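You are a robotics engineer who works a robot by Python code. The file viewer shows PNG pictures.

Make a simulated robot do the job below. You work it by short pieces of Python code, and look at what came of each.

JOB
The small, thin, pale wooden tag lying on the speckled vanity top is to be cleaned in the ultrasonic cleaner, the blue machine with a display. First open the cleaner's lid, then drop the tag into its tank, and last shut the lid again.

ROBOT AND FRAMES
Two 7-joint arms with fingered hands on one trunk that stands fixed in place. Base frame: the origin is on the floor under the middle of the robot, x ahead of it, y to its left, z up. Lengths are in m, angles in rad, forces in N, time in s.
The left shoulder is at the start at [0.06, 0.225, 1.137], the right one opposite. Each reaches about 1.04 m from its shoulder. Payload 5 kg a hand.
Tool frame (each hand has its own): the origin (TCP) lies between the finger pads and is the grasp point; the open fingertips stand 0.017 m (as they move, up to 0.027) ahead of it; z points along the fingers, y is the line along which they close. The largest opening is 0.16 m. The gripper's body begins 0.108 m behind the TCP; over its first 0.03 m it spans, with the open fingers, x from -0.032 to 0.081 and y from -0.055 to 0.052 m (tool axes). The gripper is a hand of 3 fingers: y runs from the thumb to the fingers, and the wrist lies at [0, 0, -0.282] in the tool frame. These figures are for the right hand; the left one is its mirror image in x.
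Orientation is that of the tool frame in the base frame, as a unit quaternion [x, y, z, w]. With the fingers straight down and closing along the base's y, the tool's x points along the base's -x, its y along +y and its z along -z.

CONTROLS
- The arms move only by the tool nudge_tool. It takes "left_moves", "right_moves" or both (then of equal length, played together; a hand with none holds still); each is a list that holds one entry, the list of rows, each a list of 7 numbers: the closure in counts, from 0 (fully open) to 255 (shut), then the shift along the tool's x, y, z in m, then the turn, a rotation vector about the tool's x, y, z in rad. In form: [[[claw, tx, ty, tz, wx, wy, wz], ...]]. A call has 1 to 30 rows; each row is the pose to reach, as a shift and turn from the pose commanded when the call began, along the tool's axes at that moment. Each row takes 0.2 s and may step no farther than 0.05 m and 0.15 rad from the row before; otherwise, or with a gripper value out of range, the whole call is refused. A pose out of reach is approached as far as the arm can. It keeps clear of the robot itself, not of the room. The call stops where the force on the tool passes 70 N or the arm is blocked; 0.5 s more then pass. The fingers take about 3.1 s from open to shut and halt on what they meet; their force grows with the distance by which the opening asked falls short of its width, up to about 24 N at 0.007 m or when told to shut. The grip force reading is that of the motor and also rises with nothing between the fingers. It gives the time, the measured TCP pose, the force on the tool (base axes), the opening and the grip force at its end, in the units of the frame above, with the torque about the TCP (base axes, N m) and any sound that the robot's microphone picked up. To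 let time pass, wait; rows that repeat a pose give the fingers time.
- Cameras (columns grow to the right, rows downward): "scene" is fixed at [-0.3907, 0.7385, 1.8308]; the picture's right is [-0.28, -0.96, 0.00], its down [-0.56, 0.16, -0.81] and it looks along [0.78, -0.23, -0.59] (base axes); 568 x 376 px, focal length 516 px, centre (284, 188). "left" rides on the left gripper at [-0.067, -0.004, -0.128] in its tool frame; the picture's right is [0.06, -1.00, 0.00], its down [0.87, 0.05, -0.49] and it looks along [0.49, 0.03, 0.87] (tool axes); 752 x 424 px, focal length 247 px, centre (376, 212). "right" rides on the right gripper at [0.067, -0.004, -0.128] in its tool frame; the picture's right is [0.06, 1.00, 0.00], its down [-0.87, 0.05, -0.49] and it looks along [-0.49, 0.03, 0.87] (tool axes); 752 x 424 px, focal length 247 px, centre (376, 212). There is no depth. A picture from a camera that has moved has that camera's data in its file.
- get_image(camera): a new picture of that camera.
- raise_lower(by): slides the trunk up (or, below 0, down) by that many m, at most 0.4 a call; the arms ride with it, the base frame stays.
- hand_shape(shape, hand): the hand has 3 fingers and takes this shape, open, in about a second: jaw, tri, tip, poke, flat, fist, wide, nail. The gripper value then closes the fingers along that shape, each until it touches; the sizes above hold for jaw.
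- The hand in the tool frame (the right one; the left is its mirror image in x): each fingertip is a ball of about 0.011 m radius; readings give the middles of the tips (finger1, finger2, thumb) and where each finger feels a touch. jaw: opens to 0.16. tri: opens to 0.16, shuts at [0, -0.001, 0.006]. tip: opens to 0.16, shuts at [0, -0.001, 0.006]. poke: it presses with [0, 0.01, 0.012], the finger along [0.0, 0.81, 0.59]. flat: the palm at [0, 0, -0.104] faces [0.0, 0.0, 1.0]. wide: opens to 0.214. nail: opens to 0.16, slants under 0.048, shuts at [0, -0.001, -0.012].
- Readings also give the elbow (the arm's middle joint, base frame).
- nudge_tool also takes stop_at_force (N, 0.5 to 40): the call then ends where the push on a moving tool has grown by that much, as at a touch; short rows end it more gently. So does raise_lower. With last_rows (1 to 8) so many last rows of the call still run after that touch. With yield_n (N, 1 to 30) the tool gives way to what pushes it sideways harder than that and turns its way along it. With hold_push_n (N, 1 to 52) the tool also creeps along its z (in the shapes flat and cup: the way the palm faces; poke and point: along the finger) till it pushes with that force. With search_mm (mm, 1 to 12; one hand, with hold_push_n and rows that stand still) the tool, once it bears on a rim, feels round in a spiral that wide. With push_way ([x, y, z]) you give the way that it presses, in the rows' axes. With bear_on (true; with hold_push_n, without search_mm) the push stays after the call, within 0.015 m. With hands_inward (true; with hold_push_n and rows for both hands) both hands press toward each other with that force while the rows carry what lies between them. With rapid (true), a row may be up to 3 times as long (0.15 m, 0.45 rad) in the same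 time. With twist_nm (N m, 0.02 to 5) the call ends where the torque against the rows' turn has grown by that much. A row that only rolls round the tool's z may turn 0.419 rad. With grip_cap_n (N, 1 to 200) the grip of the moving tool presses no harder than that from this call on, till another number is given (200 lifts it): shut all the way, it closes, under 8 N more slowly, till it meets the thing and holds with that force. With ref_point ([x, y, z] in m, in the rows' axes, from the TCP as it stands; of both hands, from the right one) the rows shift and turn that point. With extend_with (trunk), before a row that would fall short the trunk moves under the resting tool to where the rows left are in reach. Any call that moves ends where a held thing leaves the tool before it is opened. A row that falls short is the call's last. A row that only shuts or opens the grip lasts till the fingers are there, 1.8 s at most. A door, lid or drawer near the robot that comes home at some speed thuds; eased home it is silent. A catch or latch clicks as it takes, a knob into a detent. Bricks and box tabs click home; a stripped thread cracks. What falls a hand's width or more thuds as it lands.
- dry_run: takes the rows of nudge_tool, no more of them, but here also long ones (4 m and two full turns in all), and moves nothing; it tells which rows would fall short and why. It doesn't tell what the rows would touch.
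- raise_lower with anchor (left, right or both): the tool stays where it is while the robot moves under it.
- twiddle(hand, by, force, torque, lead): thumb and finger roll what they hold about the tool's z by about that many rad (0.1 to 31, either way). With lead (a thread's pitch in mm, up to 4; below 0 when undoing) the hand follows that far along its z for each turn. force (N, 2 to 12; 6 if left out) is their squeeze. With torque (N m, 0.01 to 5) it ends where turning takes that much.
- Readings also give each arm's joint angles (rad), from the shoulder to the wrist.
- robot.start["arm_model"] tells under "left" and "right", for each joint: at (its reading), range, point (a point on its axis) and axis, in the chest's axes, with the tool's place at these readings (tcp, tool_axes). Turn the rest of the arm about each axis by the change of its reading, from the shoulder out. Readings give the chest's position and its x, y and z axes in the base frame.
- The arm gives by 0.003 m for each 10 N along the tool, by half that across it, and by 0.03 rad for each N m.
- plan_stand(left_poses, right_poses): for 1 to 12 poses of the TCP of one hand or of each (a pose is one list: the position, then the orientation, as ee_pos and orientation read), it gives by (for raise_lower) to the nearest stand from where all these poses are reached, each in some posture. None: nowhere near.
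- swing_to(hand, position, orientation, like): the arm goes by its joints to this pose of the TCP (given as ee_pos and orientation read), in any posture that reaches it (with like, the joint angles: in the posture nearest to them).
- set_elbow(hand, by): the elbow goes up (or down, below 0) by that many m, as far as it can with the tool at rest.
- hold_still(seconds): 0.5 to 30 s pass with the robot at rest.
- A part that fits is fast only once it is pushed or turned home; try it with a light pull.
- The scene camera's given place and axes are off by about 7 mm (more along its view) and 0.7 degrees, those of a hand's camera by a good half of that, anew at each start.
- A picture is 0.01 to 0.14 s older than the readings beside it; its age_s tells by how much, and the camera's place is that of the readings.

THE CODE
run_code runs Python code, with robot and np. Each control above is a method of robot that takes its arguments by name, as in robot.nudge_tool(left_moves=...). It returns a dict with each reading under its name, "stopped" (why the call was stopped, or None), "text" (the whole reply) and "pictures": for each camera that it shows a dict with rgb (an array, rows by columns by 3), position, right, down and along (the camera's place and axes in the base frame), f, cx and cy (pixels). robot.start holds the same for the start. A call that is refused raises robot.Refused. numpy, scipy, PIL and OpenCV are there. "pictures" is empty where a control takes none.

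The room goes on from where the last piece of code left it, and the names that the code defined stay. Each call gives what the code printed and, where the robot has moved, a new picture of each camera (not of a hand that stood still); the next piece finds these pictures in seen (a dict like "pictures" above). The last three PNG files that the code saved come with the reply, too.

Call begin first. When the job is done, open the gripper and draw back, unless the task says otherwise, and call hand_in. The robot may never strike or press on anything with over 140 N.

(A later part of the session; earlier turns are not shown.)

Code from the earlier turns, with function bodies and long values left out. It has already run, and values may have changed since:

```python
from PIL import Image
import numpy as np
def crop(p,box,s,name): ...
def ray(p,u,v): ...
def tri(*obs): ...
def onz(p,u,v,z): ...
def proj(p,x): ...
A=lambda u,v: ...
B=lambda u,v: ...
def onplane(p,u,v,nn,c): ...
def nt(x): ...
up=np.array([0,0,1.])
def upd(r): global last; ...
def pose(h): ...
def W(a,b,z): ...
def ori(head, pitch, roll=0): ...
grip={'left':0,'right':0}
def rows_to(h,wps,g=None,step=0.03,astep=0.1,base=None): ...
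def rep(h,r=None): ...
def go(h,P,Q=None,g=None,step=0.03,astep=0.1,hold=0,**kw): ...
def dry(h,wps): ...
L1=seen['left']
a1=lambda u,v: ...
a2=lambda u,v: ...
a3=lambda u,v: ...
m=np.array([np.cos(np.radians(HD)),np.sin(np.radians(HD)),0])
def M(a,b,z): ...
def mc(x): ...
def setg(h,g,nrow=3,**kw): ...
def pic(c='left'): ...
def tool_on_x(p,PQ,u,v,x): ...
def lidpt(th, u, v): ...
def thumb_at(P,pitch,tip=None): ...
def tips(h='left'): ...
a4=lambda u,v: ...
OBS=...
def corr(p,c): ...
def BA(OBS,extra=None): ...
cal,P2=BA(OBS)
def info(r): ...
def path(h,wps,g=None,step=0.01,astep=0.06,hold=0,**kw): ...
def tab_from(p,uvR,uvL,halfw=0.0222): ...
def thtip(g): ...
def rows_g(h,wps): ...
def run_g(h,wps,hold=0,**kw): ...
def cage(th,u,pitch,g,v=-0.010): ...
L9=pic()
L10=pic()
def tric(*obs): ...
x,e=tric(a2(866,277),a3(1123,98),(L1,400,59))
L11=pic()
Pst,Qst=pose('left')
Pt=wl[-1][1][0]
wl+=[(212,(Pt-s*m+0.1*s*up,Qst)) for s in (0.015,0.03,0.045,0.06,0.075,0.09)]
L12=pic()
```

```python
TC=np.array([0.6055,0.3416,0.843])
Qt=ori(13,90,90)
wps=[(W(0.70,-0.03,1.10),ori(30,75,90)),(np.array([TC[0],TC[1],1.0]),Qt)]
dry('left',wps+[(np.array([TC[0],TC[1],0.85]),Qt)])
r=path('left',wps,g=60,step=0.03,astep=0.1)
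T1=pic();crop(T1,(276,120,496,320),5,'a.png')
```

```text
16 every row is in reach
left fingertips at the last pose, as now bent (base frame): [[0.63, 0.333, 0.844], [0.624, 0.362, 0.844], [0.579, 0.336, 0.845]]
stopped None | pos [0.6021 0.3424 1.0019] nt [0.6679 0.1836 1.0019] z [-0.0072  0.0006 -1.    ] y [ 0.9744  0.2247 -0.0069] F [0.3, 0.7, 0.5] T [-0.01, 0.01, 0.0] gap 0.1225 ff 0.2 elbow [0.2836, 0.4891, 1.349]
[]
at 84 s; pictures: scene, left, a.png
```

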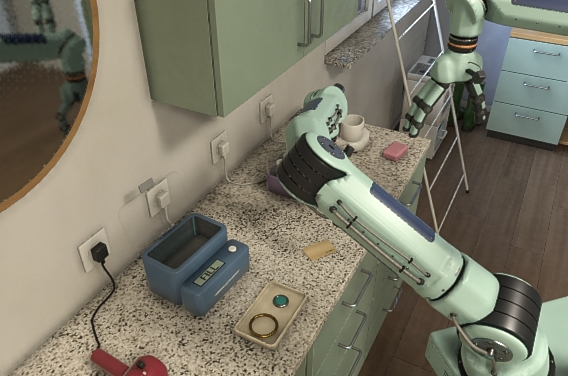

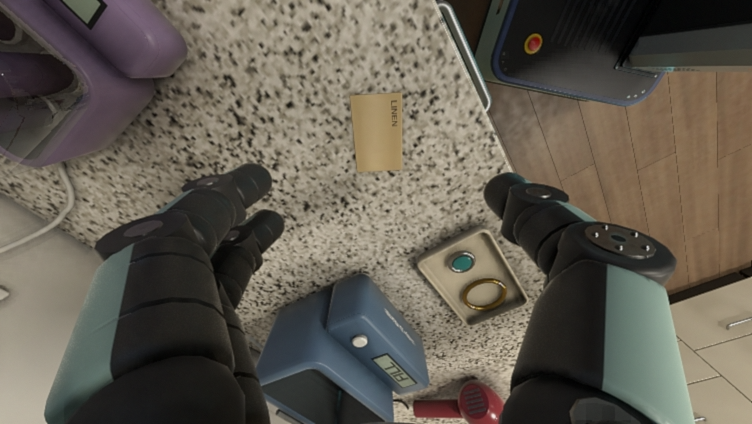

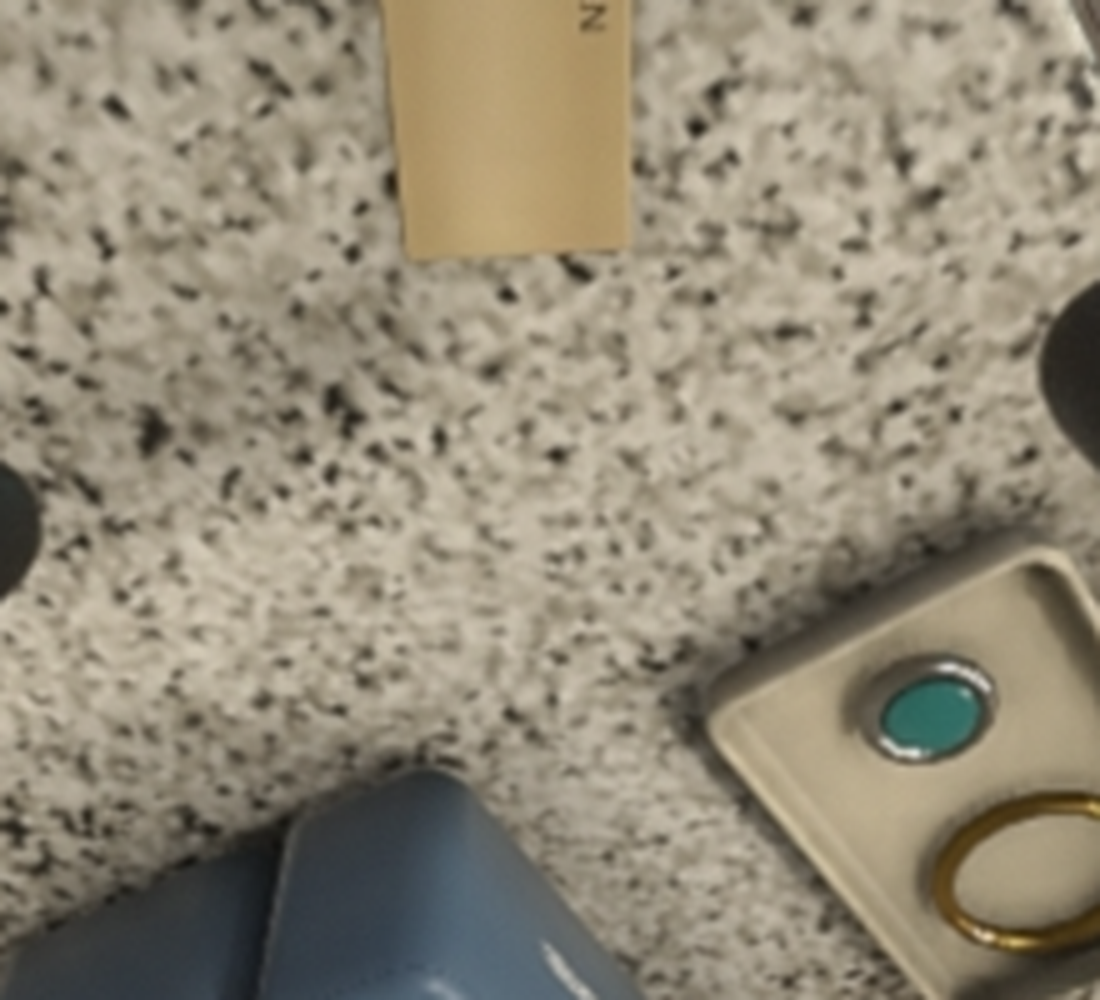

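```python
crop(T1,(330,75,430,185),8,'a.png')
r=go('left',[TC[0]+0.003,TC[1]-0.015,0.89],Qt);T2=pic();crop(T2,(310,90,450,250),6,'b.png')
r=go('left',[TC[0]-0.02,TC[1]+0.0,0.90],ori(13,55,90));T3=pic()
Image.fromarray(T3['rgb']).resize((1504,848),Image.LANCZOS).save('c.png')
```

```text
stopped None | pos [0.6113 0.3266 0.8886] nt [0.6632 0.2013 0.8886] z [ 0.  0. -1.] y [0.9747 0.2235 0.    ] F [-0.1, 0.1, 1.1] T [0.02, -0.01, 0.01] gap 0.1225 ff 0.0 elbow [0.3199, 0.4952, 1.2845]
stopped None | pos [0.5855 0.3403 0.8999] nt [0.6546 0.1734 0.8999] z [ 0.5609  0.1274 -0.818 ] y [0.7961 0.1882 0.5752] F [-0.2, 0.2, 1.0] T [-0.02, 0.01, 0.0] gap 0.1225 ff 0.1 elbow [0.2361, 0.5384, 1.3188]
at 87 s; pictures: scene, left, a.png, b.png, c.png
```

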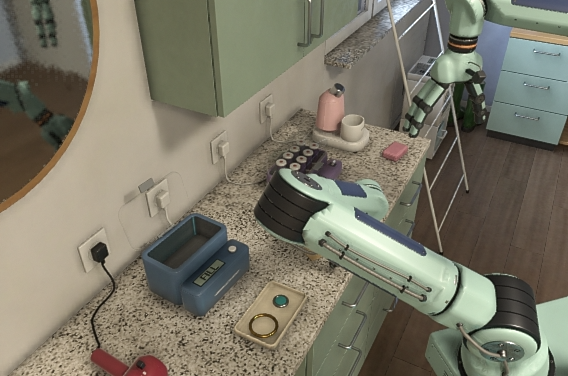

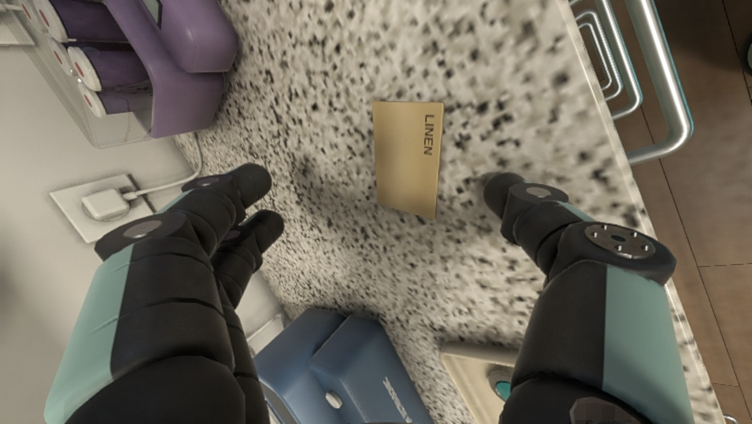

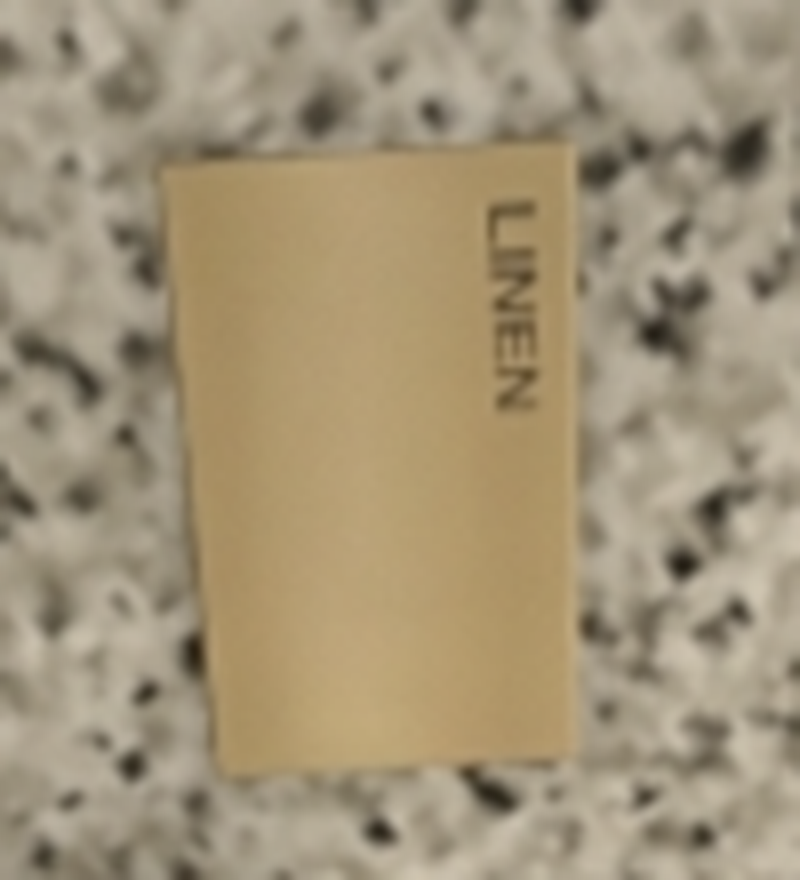

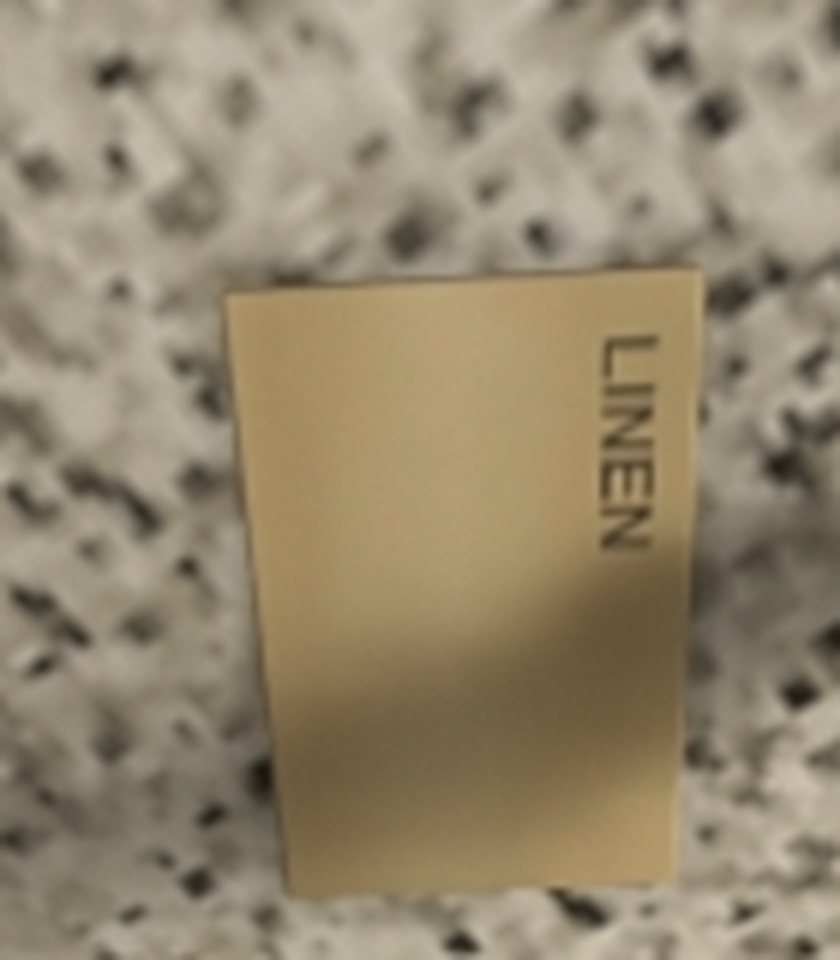

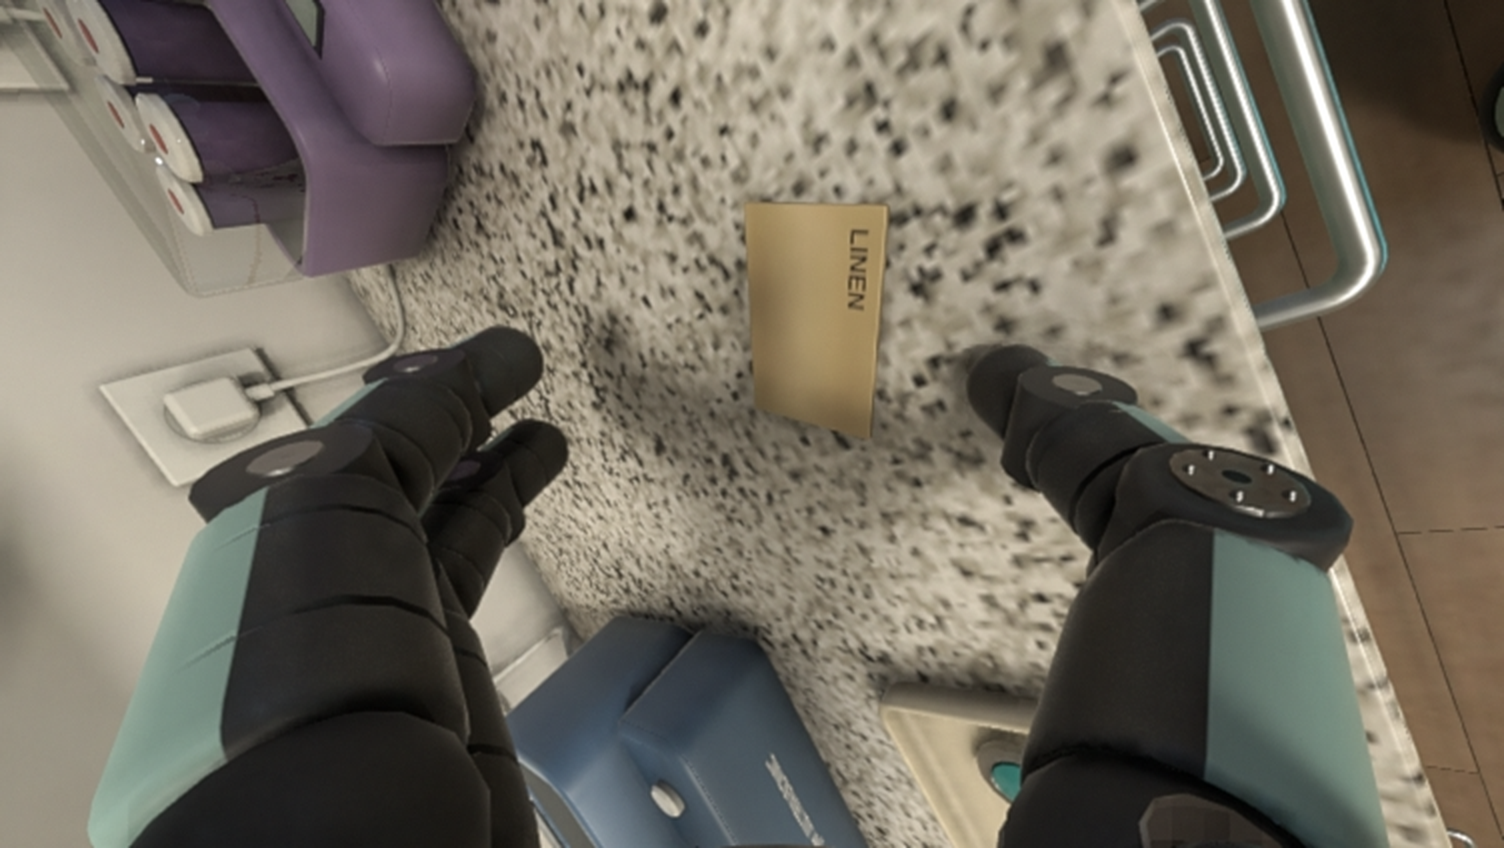

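```python
info(r);print([x for x in tips()])
r=go('left',[TC[0]-0.01,TC[1],0.93],ori(13,70,90))
r=go('left',[TC[0],TC[1],0.92],Qt)
b1=lambda u,v:(T1,330+u/8,75+v/8)
b2=lambda u,v:(T2,310+u/6,90+v/6)
b3=lambda u,v:(T3,u/2,v/2)
OBS.update(dict(t1=[b1(162,165),b2(224,294),b3(745,204)],t2=[b1(575,143),b2(703,268),b3(888,206)],t3=[b1(573,761),b2(674,881),b3(870,438)],t4=[b1(220,778),b2(290,897),b3(757,406)],
  s1=[b1(319,112),b2(408,235)],s2=[b1(432,110),b2(540,235)],s3=[b1(379,831),b2(459,943)],s4=[b1(132,764),b2(197,882)],s5=[b1(683,563),b2(800,692)]))
cal,P2=BA(OBS)
for k in ('t1','t2','t3','t4','s1','s2','s3','s4','s5'): print(k,P2[k])
cs=[P2[k] for k in ('t1','t2','t3','t4')]
print([np.linalg.norm(cs[i]-cs[(i+1)%4]) for i in range(4)],np.mean(cs,0))
d=cs[0]+cs[3]-cs[1]-cs[2];print(np.degrees(np.arctan2(d[1],d[0])));d=cs[2]+cs[3]-cs[1]-cs[0];print(np.degrees(np.arctan2(d[1],d[0]))-90)
```

```text
['left_touch: [-, -, [0.0054, -0.0803, 0.017]]']
[array([0.6503, 0.3402, 0.9361]), array([0.6435, 0.3701, 0.9354]), array([0.5296, 0.3272, 0.8538])]
stopped None | pos [0.5948 0.3429 0.93  ] nt [0.6631 0.1781 0.93  ] z [ 0.3339  0.0731 -0.9398] y [0.9173 0.2041 0.3419] F [-0.1, 0.2, 0.5] T [0.02, 0.0, -0.01] gap 0.1235 ff 0.1 elbow [0.2461, 0.5141, 1.3456]
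stopped None | pos [0.6059 0.3429 0.9198] nt [0.6709 0.186  0.9198] z [-0.0019  0.0041 -1.    ] y [ 0.9734  0.2289 -0.0009] F [0.8, 0.3, 0.3] T [0.0, 0.01, 0.03] gap 0.1235 ff 0.1 elbow [0.3041, 0.4955, 1.3099]
cal [-0.003   0.0005  0.0043  0.      0.      0.0003] rms 0.31361639323033885 sd [0.0006 0.0005 0.0014 0.0027 0.0027 0.0033]
t1 [0.6378 0.3058 0.8415]
t2 [0.5844 0.294  0.841 ]
t3 [0.5662 0.377  0.8408]
t4 [0.6195 0.3886 0.8409]
s1 [0.6182 0.2959 0.8411]
s2 [0.6038 0.2931 0.8438]
s3 [0.5941 0.3928 0.8413]
s4 [0.6329 0.3882 0.8415]
s5 [0.5576 0.3447 0.8417]
[np.float64(0.054630057541633026), np.float64(0.08500587921219722), np.float64(0.05450409152968589), np.float64(0.08484725061603857)] [0.602  0.3414 0.8411]
12.343136811720752
12.430749035758922
at 89 s; pictures: scene, left
```

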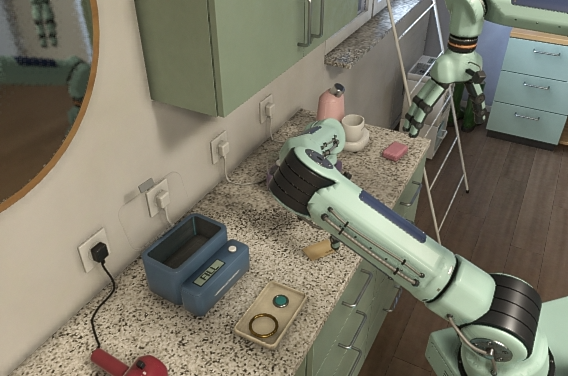

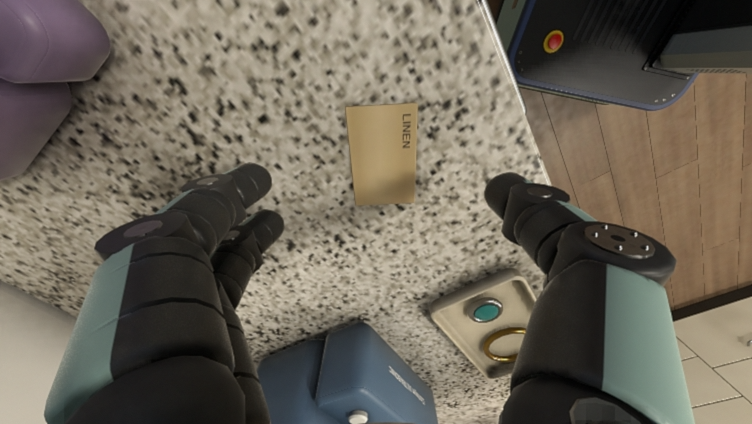

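```python
TC=np.array([0.602,0.3414,0.8425]);Qt=ori(12.4,90,90)
r=upd(robot.hand_shape(shape='nail',hand='left'));grip['left']=0
tab=[];ims=[]
for g in (140,148,154,160,166,172,178,184):
    r=setg('left',g,nrow=5);tab.append((g,r['left_finger_gap'],r['left_fingertips']))
    if g in (160,172): ims.append(pic()['rgb'][110:290,220:560])
Image.fromarray(np.vstack(ims)).resize((340*4,360*4),Image.LANCZOS).save('a.png')
```

```text
140 None 0.0717 0.1 [[-0.0151, 0.0463, 0.0063], [0.0147, 0.0461, 0.0054], [0.0004, -0.0479, 0.0038]]
148 None 0.0674 0.0 [[-0.0145, 0.0436, 0.0025], [0.0149, 0.0443, 0.0034], [-0.0003, -0.0468, 0.0026]]
154 None 0.0631 0.0 [[-0.0145, 0.0414, 0.0], [0.0146, 0.0415, 0.0], [0.0007, -0.0425, -0.0017]]
160 None 0.0586 0.1 [[-0.0145, 0.0406, -0.0028], [0.0154, 0.0409, -0.0037], [-0.0005, -0.0408, -0.0037]]
166 None 0.055 0.1 [[-0.0146, 0.0381, -0.0068], [0.0147, 0.0386, -0.0064], [-0.0011, -0.0402, -0.0076]]
172 None 0.0525 0.0 [[-0.0149, 0.0359, -0.0079], [0.0163, 0.0352, -0.0085], [0.0, -0.0381, -0.0105]]
178 None 0.0484 0.1 [[-0.0151, 0.0349, -0.0112], [0.015, 0.0352, -0.0116], [0.0001, -0.0363, -0.0123]]
184 None 0.0424 0.0 [[-0.0149, 0.0327, -0.0126], [0.0152, 0.0321, -0.0121], [-0.0001, -0.0347, -0.0135]]
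at 103 s; pictures: scene, left, a.png
```

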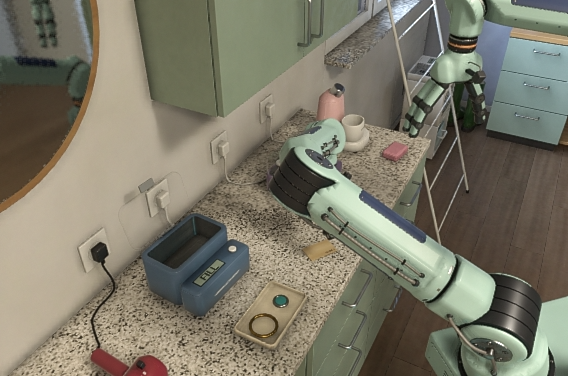

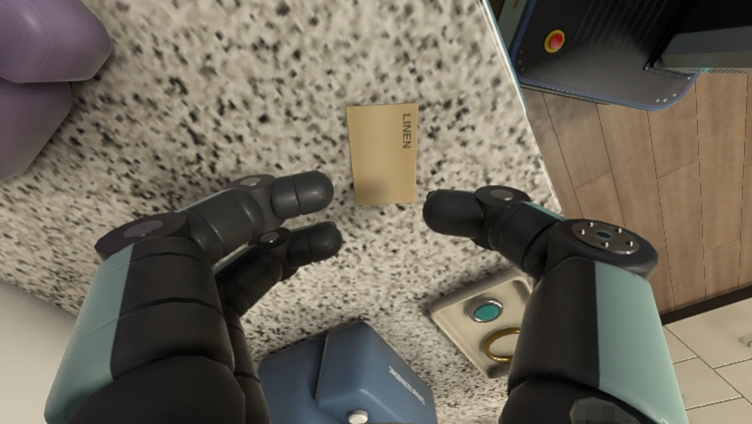

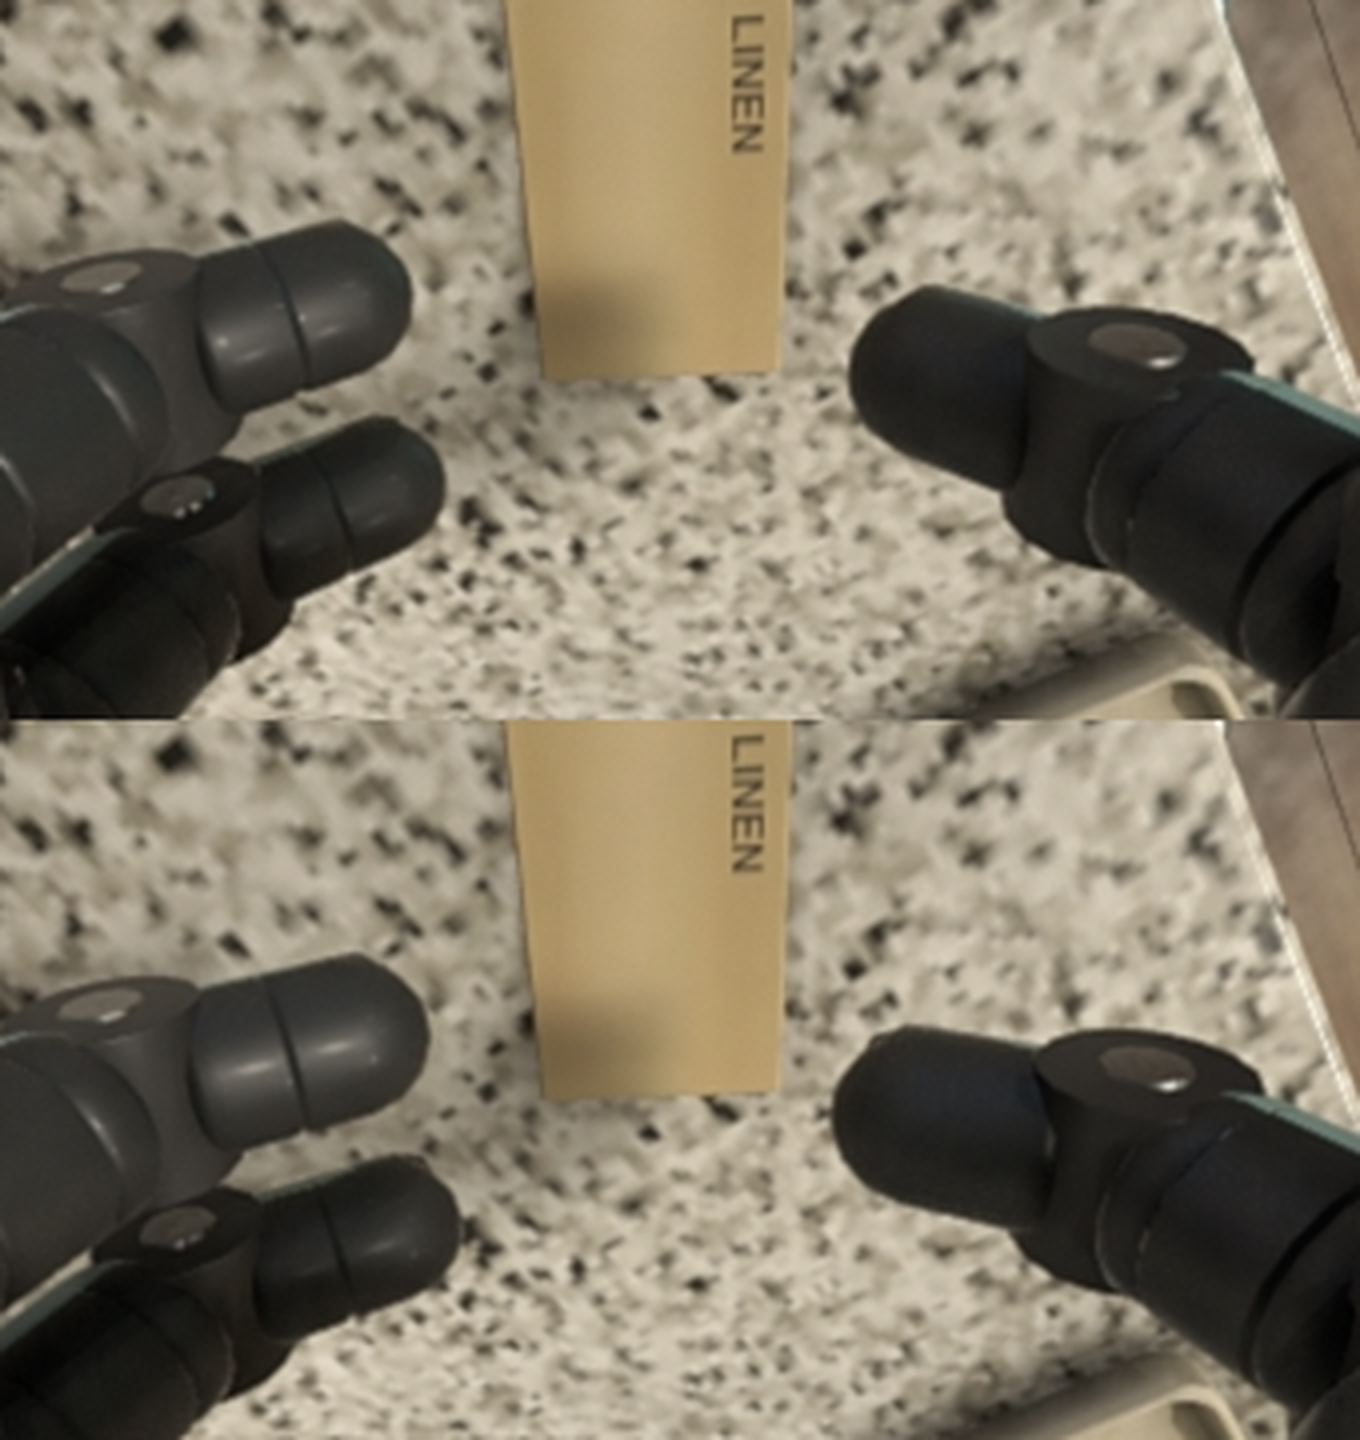

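```python
setg('left',164,nrow=4)
yt=Qt.apply([0,1,0]);Pg=TC+0.001*yt
r=go('left',[Pg[0],Pg[1],0.868],Qt,step=0.015,hold=2)
r=go('left',[Pg[0],Pg[1],0.858],Qt,step=0.005,hold=2,stop_at_force=3)
print(tips());T4=pic();crop(T4,(256,100,516,290),5,'a.png')
P,Q=pose('left')
for uv in [(0,0)]: pass
print([ (proj(corr(T4,cal),c)-[256,100])*5 for c in cs])
```

```text
164 None 0.0564 0.1 [[-0.0151, 0.0389, -0.0047], [0.0144, 0.0387, -0.0054], [0.0, -0.0405, -0.0059]]
stopped None | pos [0.6023 0.34   0.8678] nt [0.6663 0.1855 0.8678] z [ 0.0034 -0.0053 -1.    ] y [0.9757 0.2192 0.0022] F [0.0, -1.1, 0.7] T [-0.02, 0.02, 0.02] gap 0.0564 ff 0.0 elbow [0.3119, 0.5028, 1.2786]
stopped None | pos [0.6021 0.3426 0.8575] nt [0.668  0.1835 0.8575] z [-0.0034  0.0053 -1.    ] y [ 0.9766  0.2152 -0.0022] F [-1.1, -0.3, 0.2] T [0.01, -0.02, 0.02] gap 0.0564 ff 0.0 elbow [0.3186, 0.502, 1.2708]
[array([0.6434, 0.3362, 0.862 ]), array([0.6368, 0.365 , 0.8629]), array([0.5626, 0.3339, 0.8635])]
[array([366.2987, 100.4596]), array([870.343 ,  65.8096]), array([842.3602, 702.5656]), array([460.547 , 721.8484])]
at 107 s; pictures: scene, left, a.png
```

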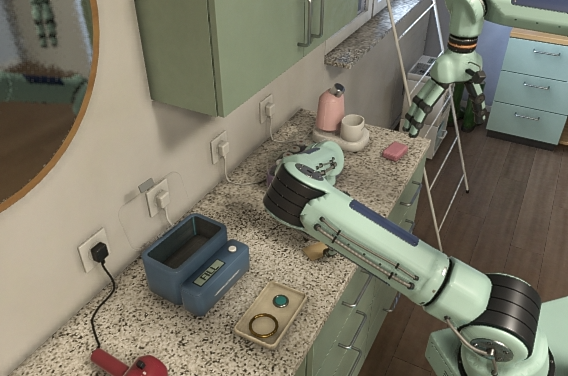

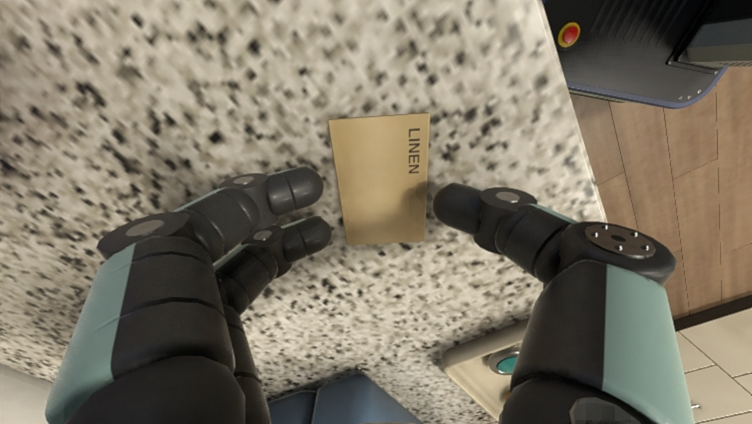

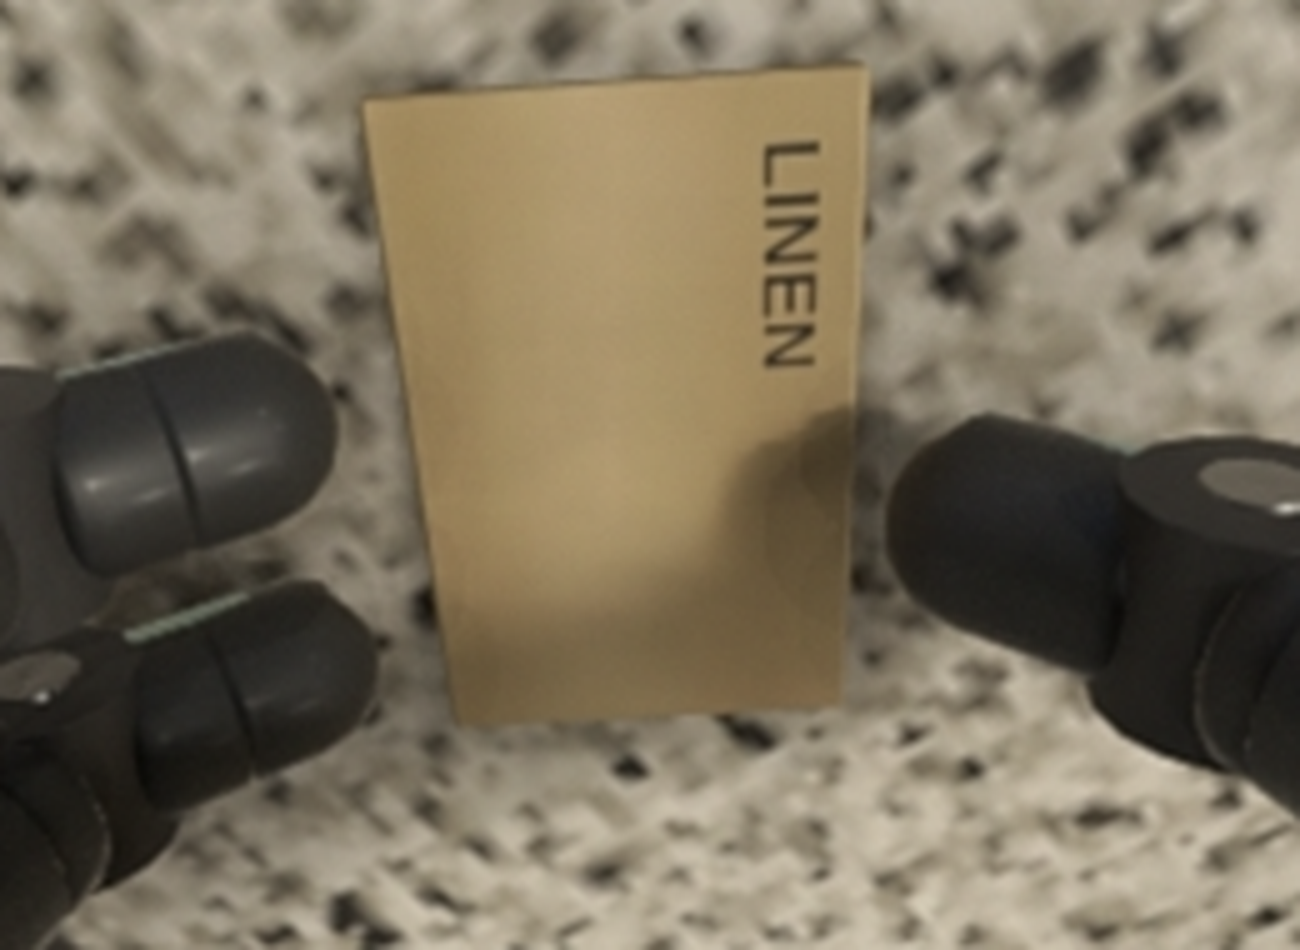

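```python
def rel(h,rows,**kw):
    grip[h]=rows[-1][0]
    r=upd(robot.nudge_tool(**{h+'_moves':[[[float(x) for x in q] for q in rows]]},**kw));rep(h,r);info(r);print(r[h+'_fingertips']);return r
r=rel('left',[[164,0,0,0.001*i,0,0,0] for i in range(1,16)],stop_at_force=2.5)
print(r['text']);print(tips());crop(pic(),(256,100,516,290),5,'a.png')
```

```text
stopped stopped in row 13 (left hand): the force on the tool changed by as much as was asked; the commanded pose now lies on the row's line, as far along as the tool got | pos [0.6041 0.3413 0.8474] nt [0.6685 0.1858 0.8474] z [-0.0034  0.0053 -1.    ] y [ 0.9766  0.2152 -0.0022] F [0.1, -0.8, 1.1] T [-0.01, 0.02, 0.0] gap 0.0564 ff 0.1 elbow [0.3215, 0.505, 1.2698]
['left_touch: [-, -, [-0.0058, -0.0375, 0.0077]]']
[[-0.0151, 0.0389, -0.0047], [0.0144, 0.0387, -0.0054], [0.0, -0.0405, -0.0059]]
clock: 109.8
left_ee_pos: [0.6041, 0.3413, 0.8474]
left_orientation: [0.626, 0.779, 0.001, -0.003]
left_force: [0.1, -0.8, 1.1]
left_torque: [-0.01, 0.02, 0.0]
left_finger_gap: 0.0564
left_finger_force: 0.1
left_shape: nail
left_fingertips: [[-0.0151, 0.0389, -0.0047], [0.0144, 0.0387, -0.0054], [0.0, -0.0405, -0.0059]]
left_touch: [-, -, [-0.0058, -0.0375, 0.0077]]
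left_joint angles: [0.784, 0.937, 0.89, 1.705, 2.293, -1.347, -1.908]
left_elbow: [0.3215, 0.505, 1.2698]
right_ee_pos: [0.5276, 0.0671, 1.239]
right_orientation: [0.001, 1.0, 0.001, 0.001]
right_force: [0.7, 0.0, -0.7]
right_torque: [0.01, 0.05, 0.01]
right_finger_gap: 0.1597
right_finger_force: 0.1
right_shape: jaw
right_fingertips: [[0.0149, 0.09, 0.0067], [-0.0154, 0.0899, 0.0074], [-0.0004, -0.0919, 0.0049]]
right_joint angles: [-0.562, 0.635, 0.272, 1.175, -1.044, 1.967, -1.372]
right_elbow: [0.2823, -0.1836, 1.4727]
left joints allow a turn about the tool's z of: [1.92, -5.411]
trunk travel left (down, up): [-0.525, 0.065]
chest position: [0.0001, -0.0005, 1.1361]
chest axes: [[1.0, 0.0, -0.0001], [0.0, 1.0, -0.0001], [0.0001, 0.0001, 1.0]]
stopped in row 13 (left hand): the force on the tool changed by as much as was asked; the commanded pose now lies on the row's line, as far along as the tool got
[array([0.6454, 0.3349, 0.8519]), array([0.6388, 0.3637, 0.8528]), array([0.5646, 0.3326, 0.8534])]
at 110 s; pictures: scene, left, a.png
```

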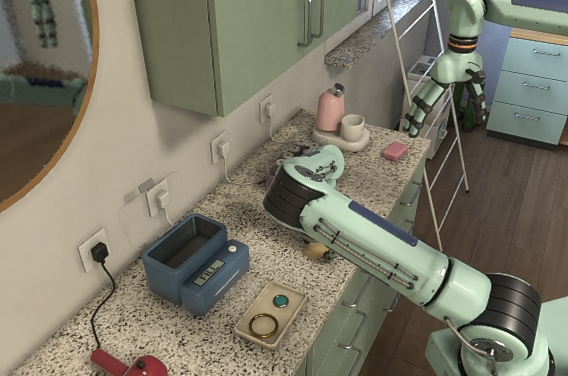

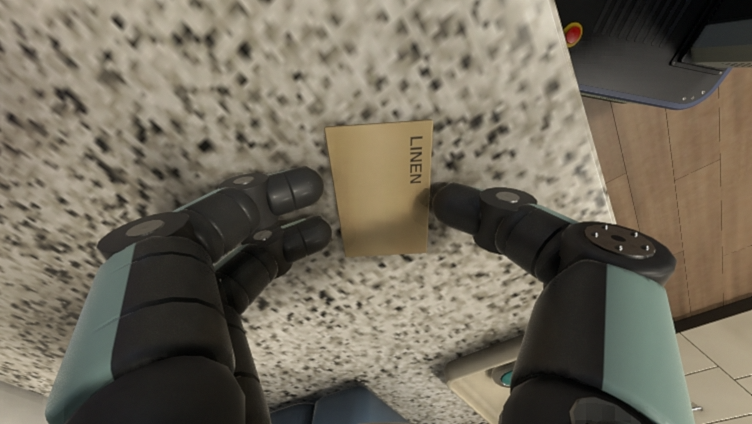

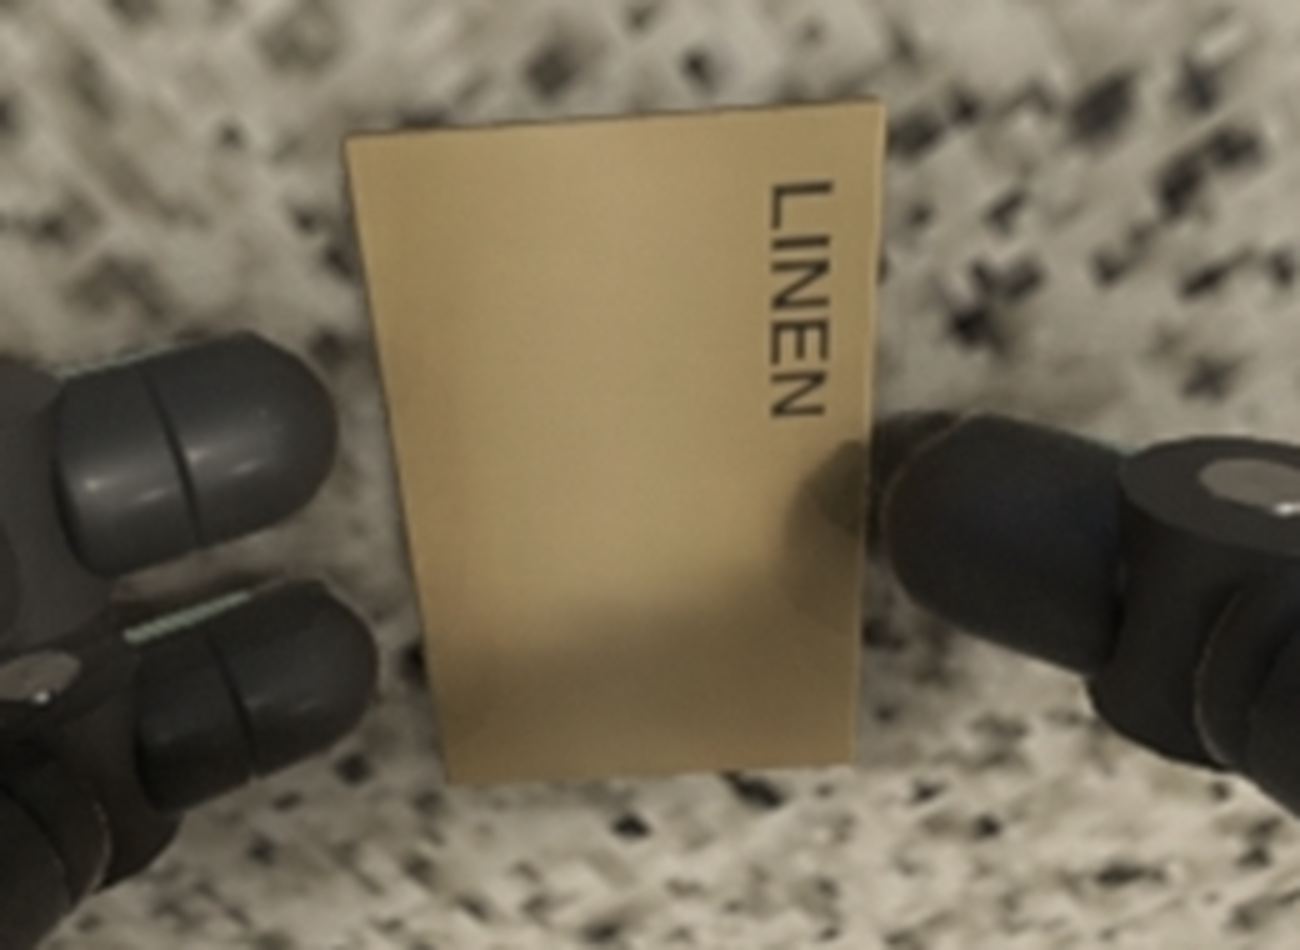

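```python
r=rel('left',[[171,0,-0.001,0,0,0,0]]*4)
r=rel('left',[[171,0,0,0,0,0,0]]*12,hold_push_n=3)
print(tips());crop(pic(),(256,100,516,290),5,'a.png')
```

```text
stopped None | pos [0.6017 0.3399 0.8472] nt [0.6658 0.1851 0.8472] z [-0.0034  0.0053 -1.    ] y [ 0.9766  0.2152 -0.0022] F [0.4, 0.0, 0.1] T [0.01, 0.01, 0.01] gap 0.0518 ff 0.0 elbow [0.3151, 0.5026, 1.2664]
[]
[[-0.015, 0.0358, -0.0081], [0.0147, 0.0358, -0.0082], [0.0008, -0.0379, -0.0101]]
stopped None | pos [0.6026 0.3402 0.8442] nt [0.6667 0.1855 0.8442] z [-0.0022  0.0069 -1.    ] y [ 0.9766  0.2152 -0.0006] F [-0.8, 0.0, 3.6] T [-0.04, 0.04, -0.01] gap 0.0521 ff 0.1 elbow [0.3215, 0.5061, 1.2661]
['left_touch: [-, [0.0093, 0.0316, 0.0032], [-0.0041, -0.0332, 0.0028]]']
[[-0.0149, 0.0367, -0.0081], [0.0151, 0.0369, -0.0075], [0.0008, -0.0379, -0.0101]]
[array([0.6417, 0.3335, 0.8522]), array([0.6354, 0.3628, 0.8518]), array([0.5654, 0.3328, 0.8543])]
at 114 s; pictures: scene, left, a.png
```

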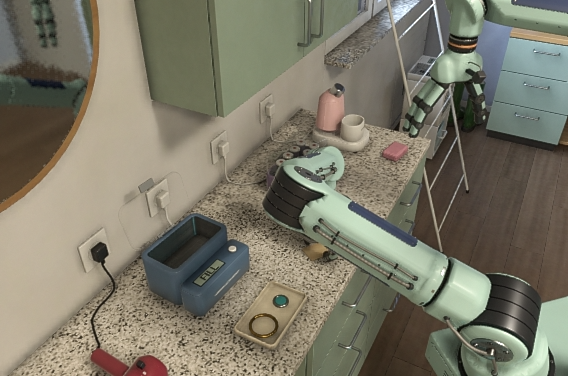

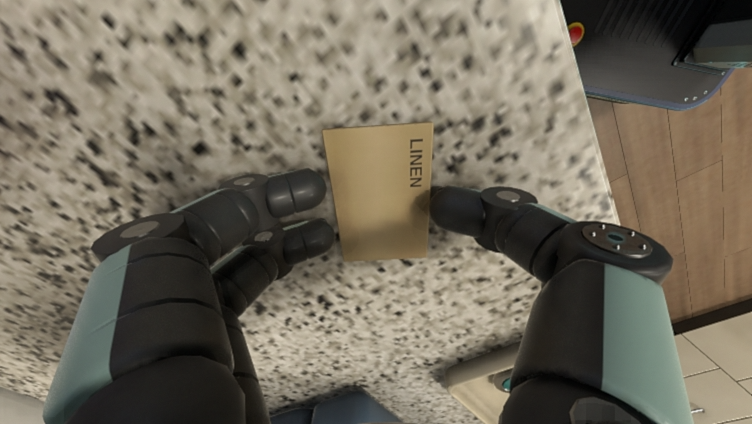

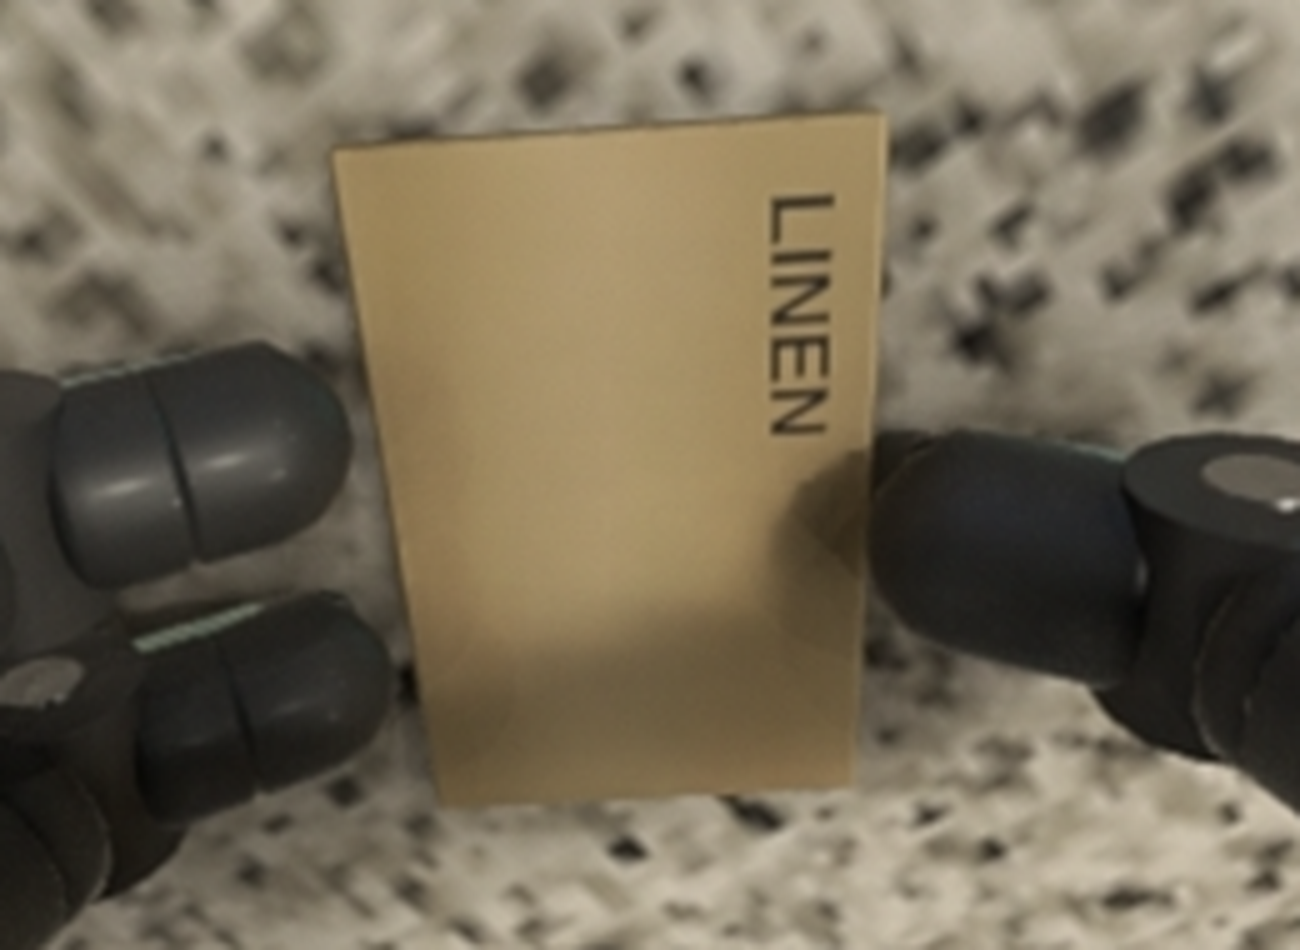

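```python
r=rel('left',[[171+i,0,0,0.0003*i,0,0,0] for i in range(1,8)]+[[178,0,0,0.0021,0,0,0]]*2,stop_at_force=6)
r=rel('left',[[178,0,0,0,0,0,0]]*10,hold_push_n=3.5)
print(tips());crop(pic(),(256,100,516,290),5,'a.png')
```

```text
stopped None | pos [0.6028 0.3392 0.8409] nt [0.6661 0.1864 0.8409] z [-0.005   0.0066 -1.    ] y [ 0.9766  0.2153 -0.0035] F [-0.3, -0.9, -0.2] T [0.01, 0.0, 0.0] gap 0.049 ff 0.0 elbow [0.323, 0.502, 1.2637]
[]
[[-0.0158, 0.0348, -0.0108], [0.0146, 0.036, -0.0113], [-0.0002, -0.0368, -0.0124]]
stopped None | pos [0.6041 0.341  0.8403] nt [0.6683 0.186  0.8403] z [ 0.0022  0.0059 -1.    ] y [0.9763 0.2165 0.0034] F [-1.2, -0.3, 4.5] T [-0.02, -0.14, 0.01] gap 0.0489 ff 0.0 elbow [0.323, 0.502, 1.2637]
['left_touch: [[-0.0185, 0.029, 0.0002], [0.0126, 0.0288, 0.0], -]']
[[-0.0158, 0.0348, -0.0108], [0.0146, 0.036, -0.0113], [-0.0002, -0.0368, -0.0124]]
[array([0.6415, 0.333 , 0.8511]), array([0.6361, 0.363 , 0.8518]), array([0.5682, 0.3328, 0.8526])]
at 118 s; pictures: scene, left, a.png
```

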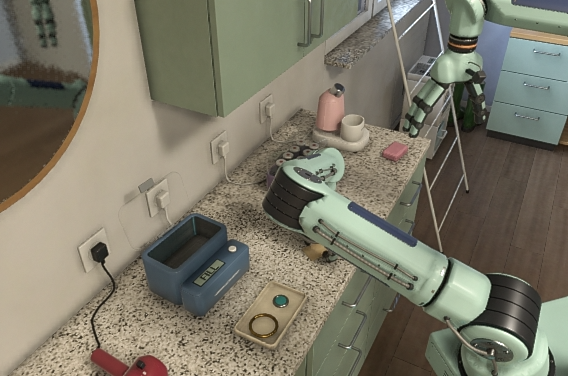

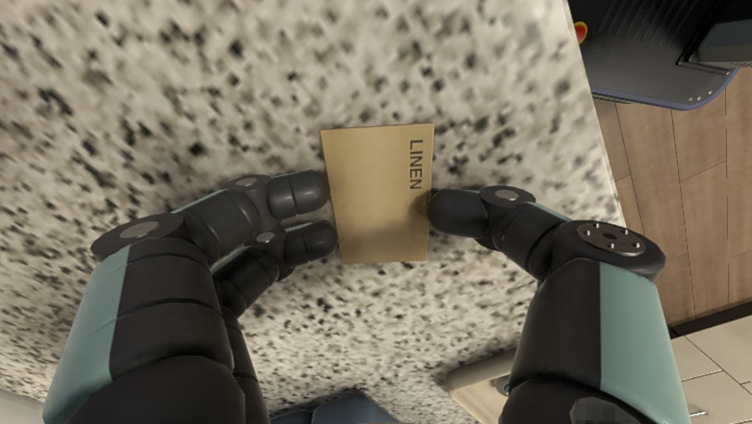

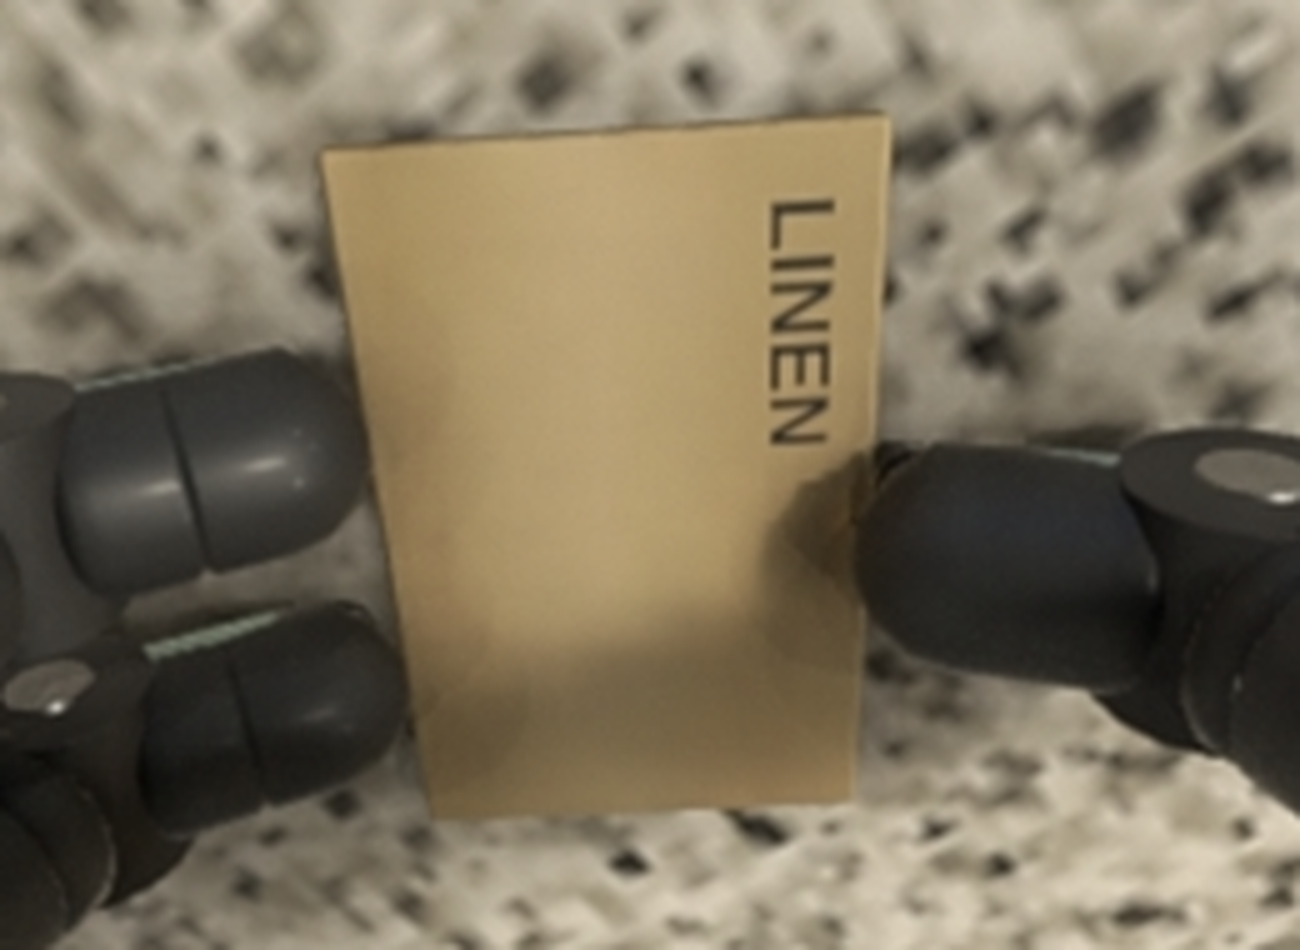

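```python
r=rel('left',[[178,0,0,0,-0.005,0,0]]+[[178,0,0,0,-0.011,0,0]]*8,hold_push_n=3.5)
```

```text
stopped None | pos [0.6038 0.3411 0.8402] nt [0.6681 0.1858 0.8402] z [ 0.015   0.0059 -0.9999] y [0.9774 0.2109 0.0159] F [0.3, -0.1, 3.0] T [0.01, -0.11, 0.0] gap 0.049 ff 0.1 elbow [0.3191, 0.507, 1.2624]
['left_touch: [[-0.0158, 0.0304, 0.0014], [0.0143, 0.0303, 0.0009], -]']
[[-0.0158, 0.0348, -0.0108], [0.0146, 0.036, -0.0113], [-0.0002, -0.0368, -0.0124]]
at 120 s; pictures: scene
```

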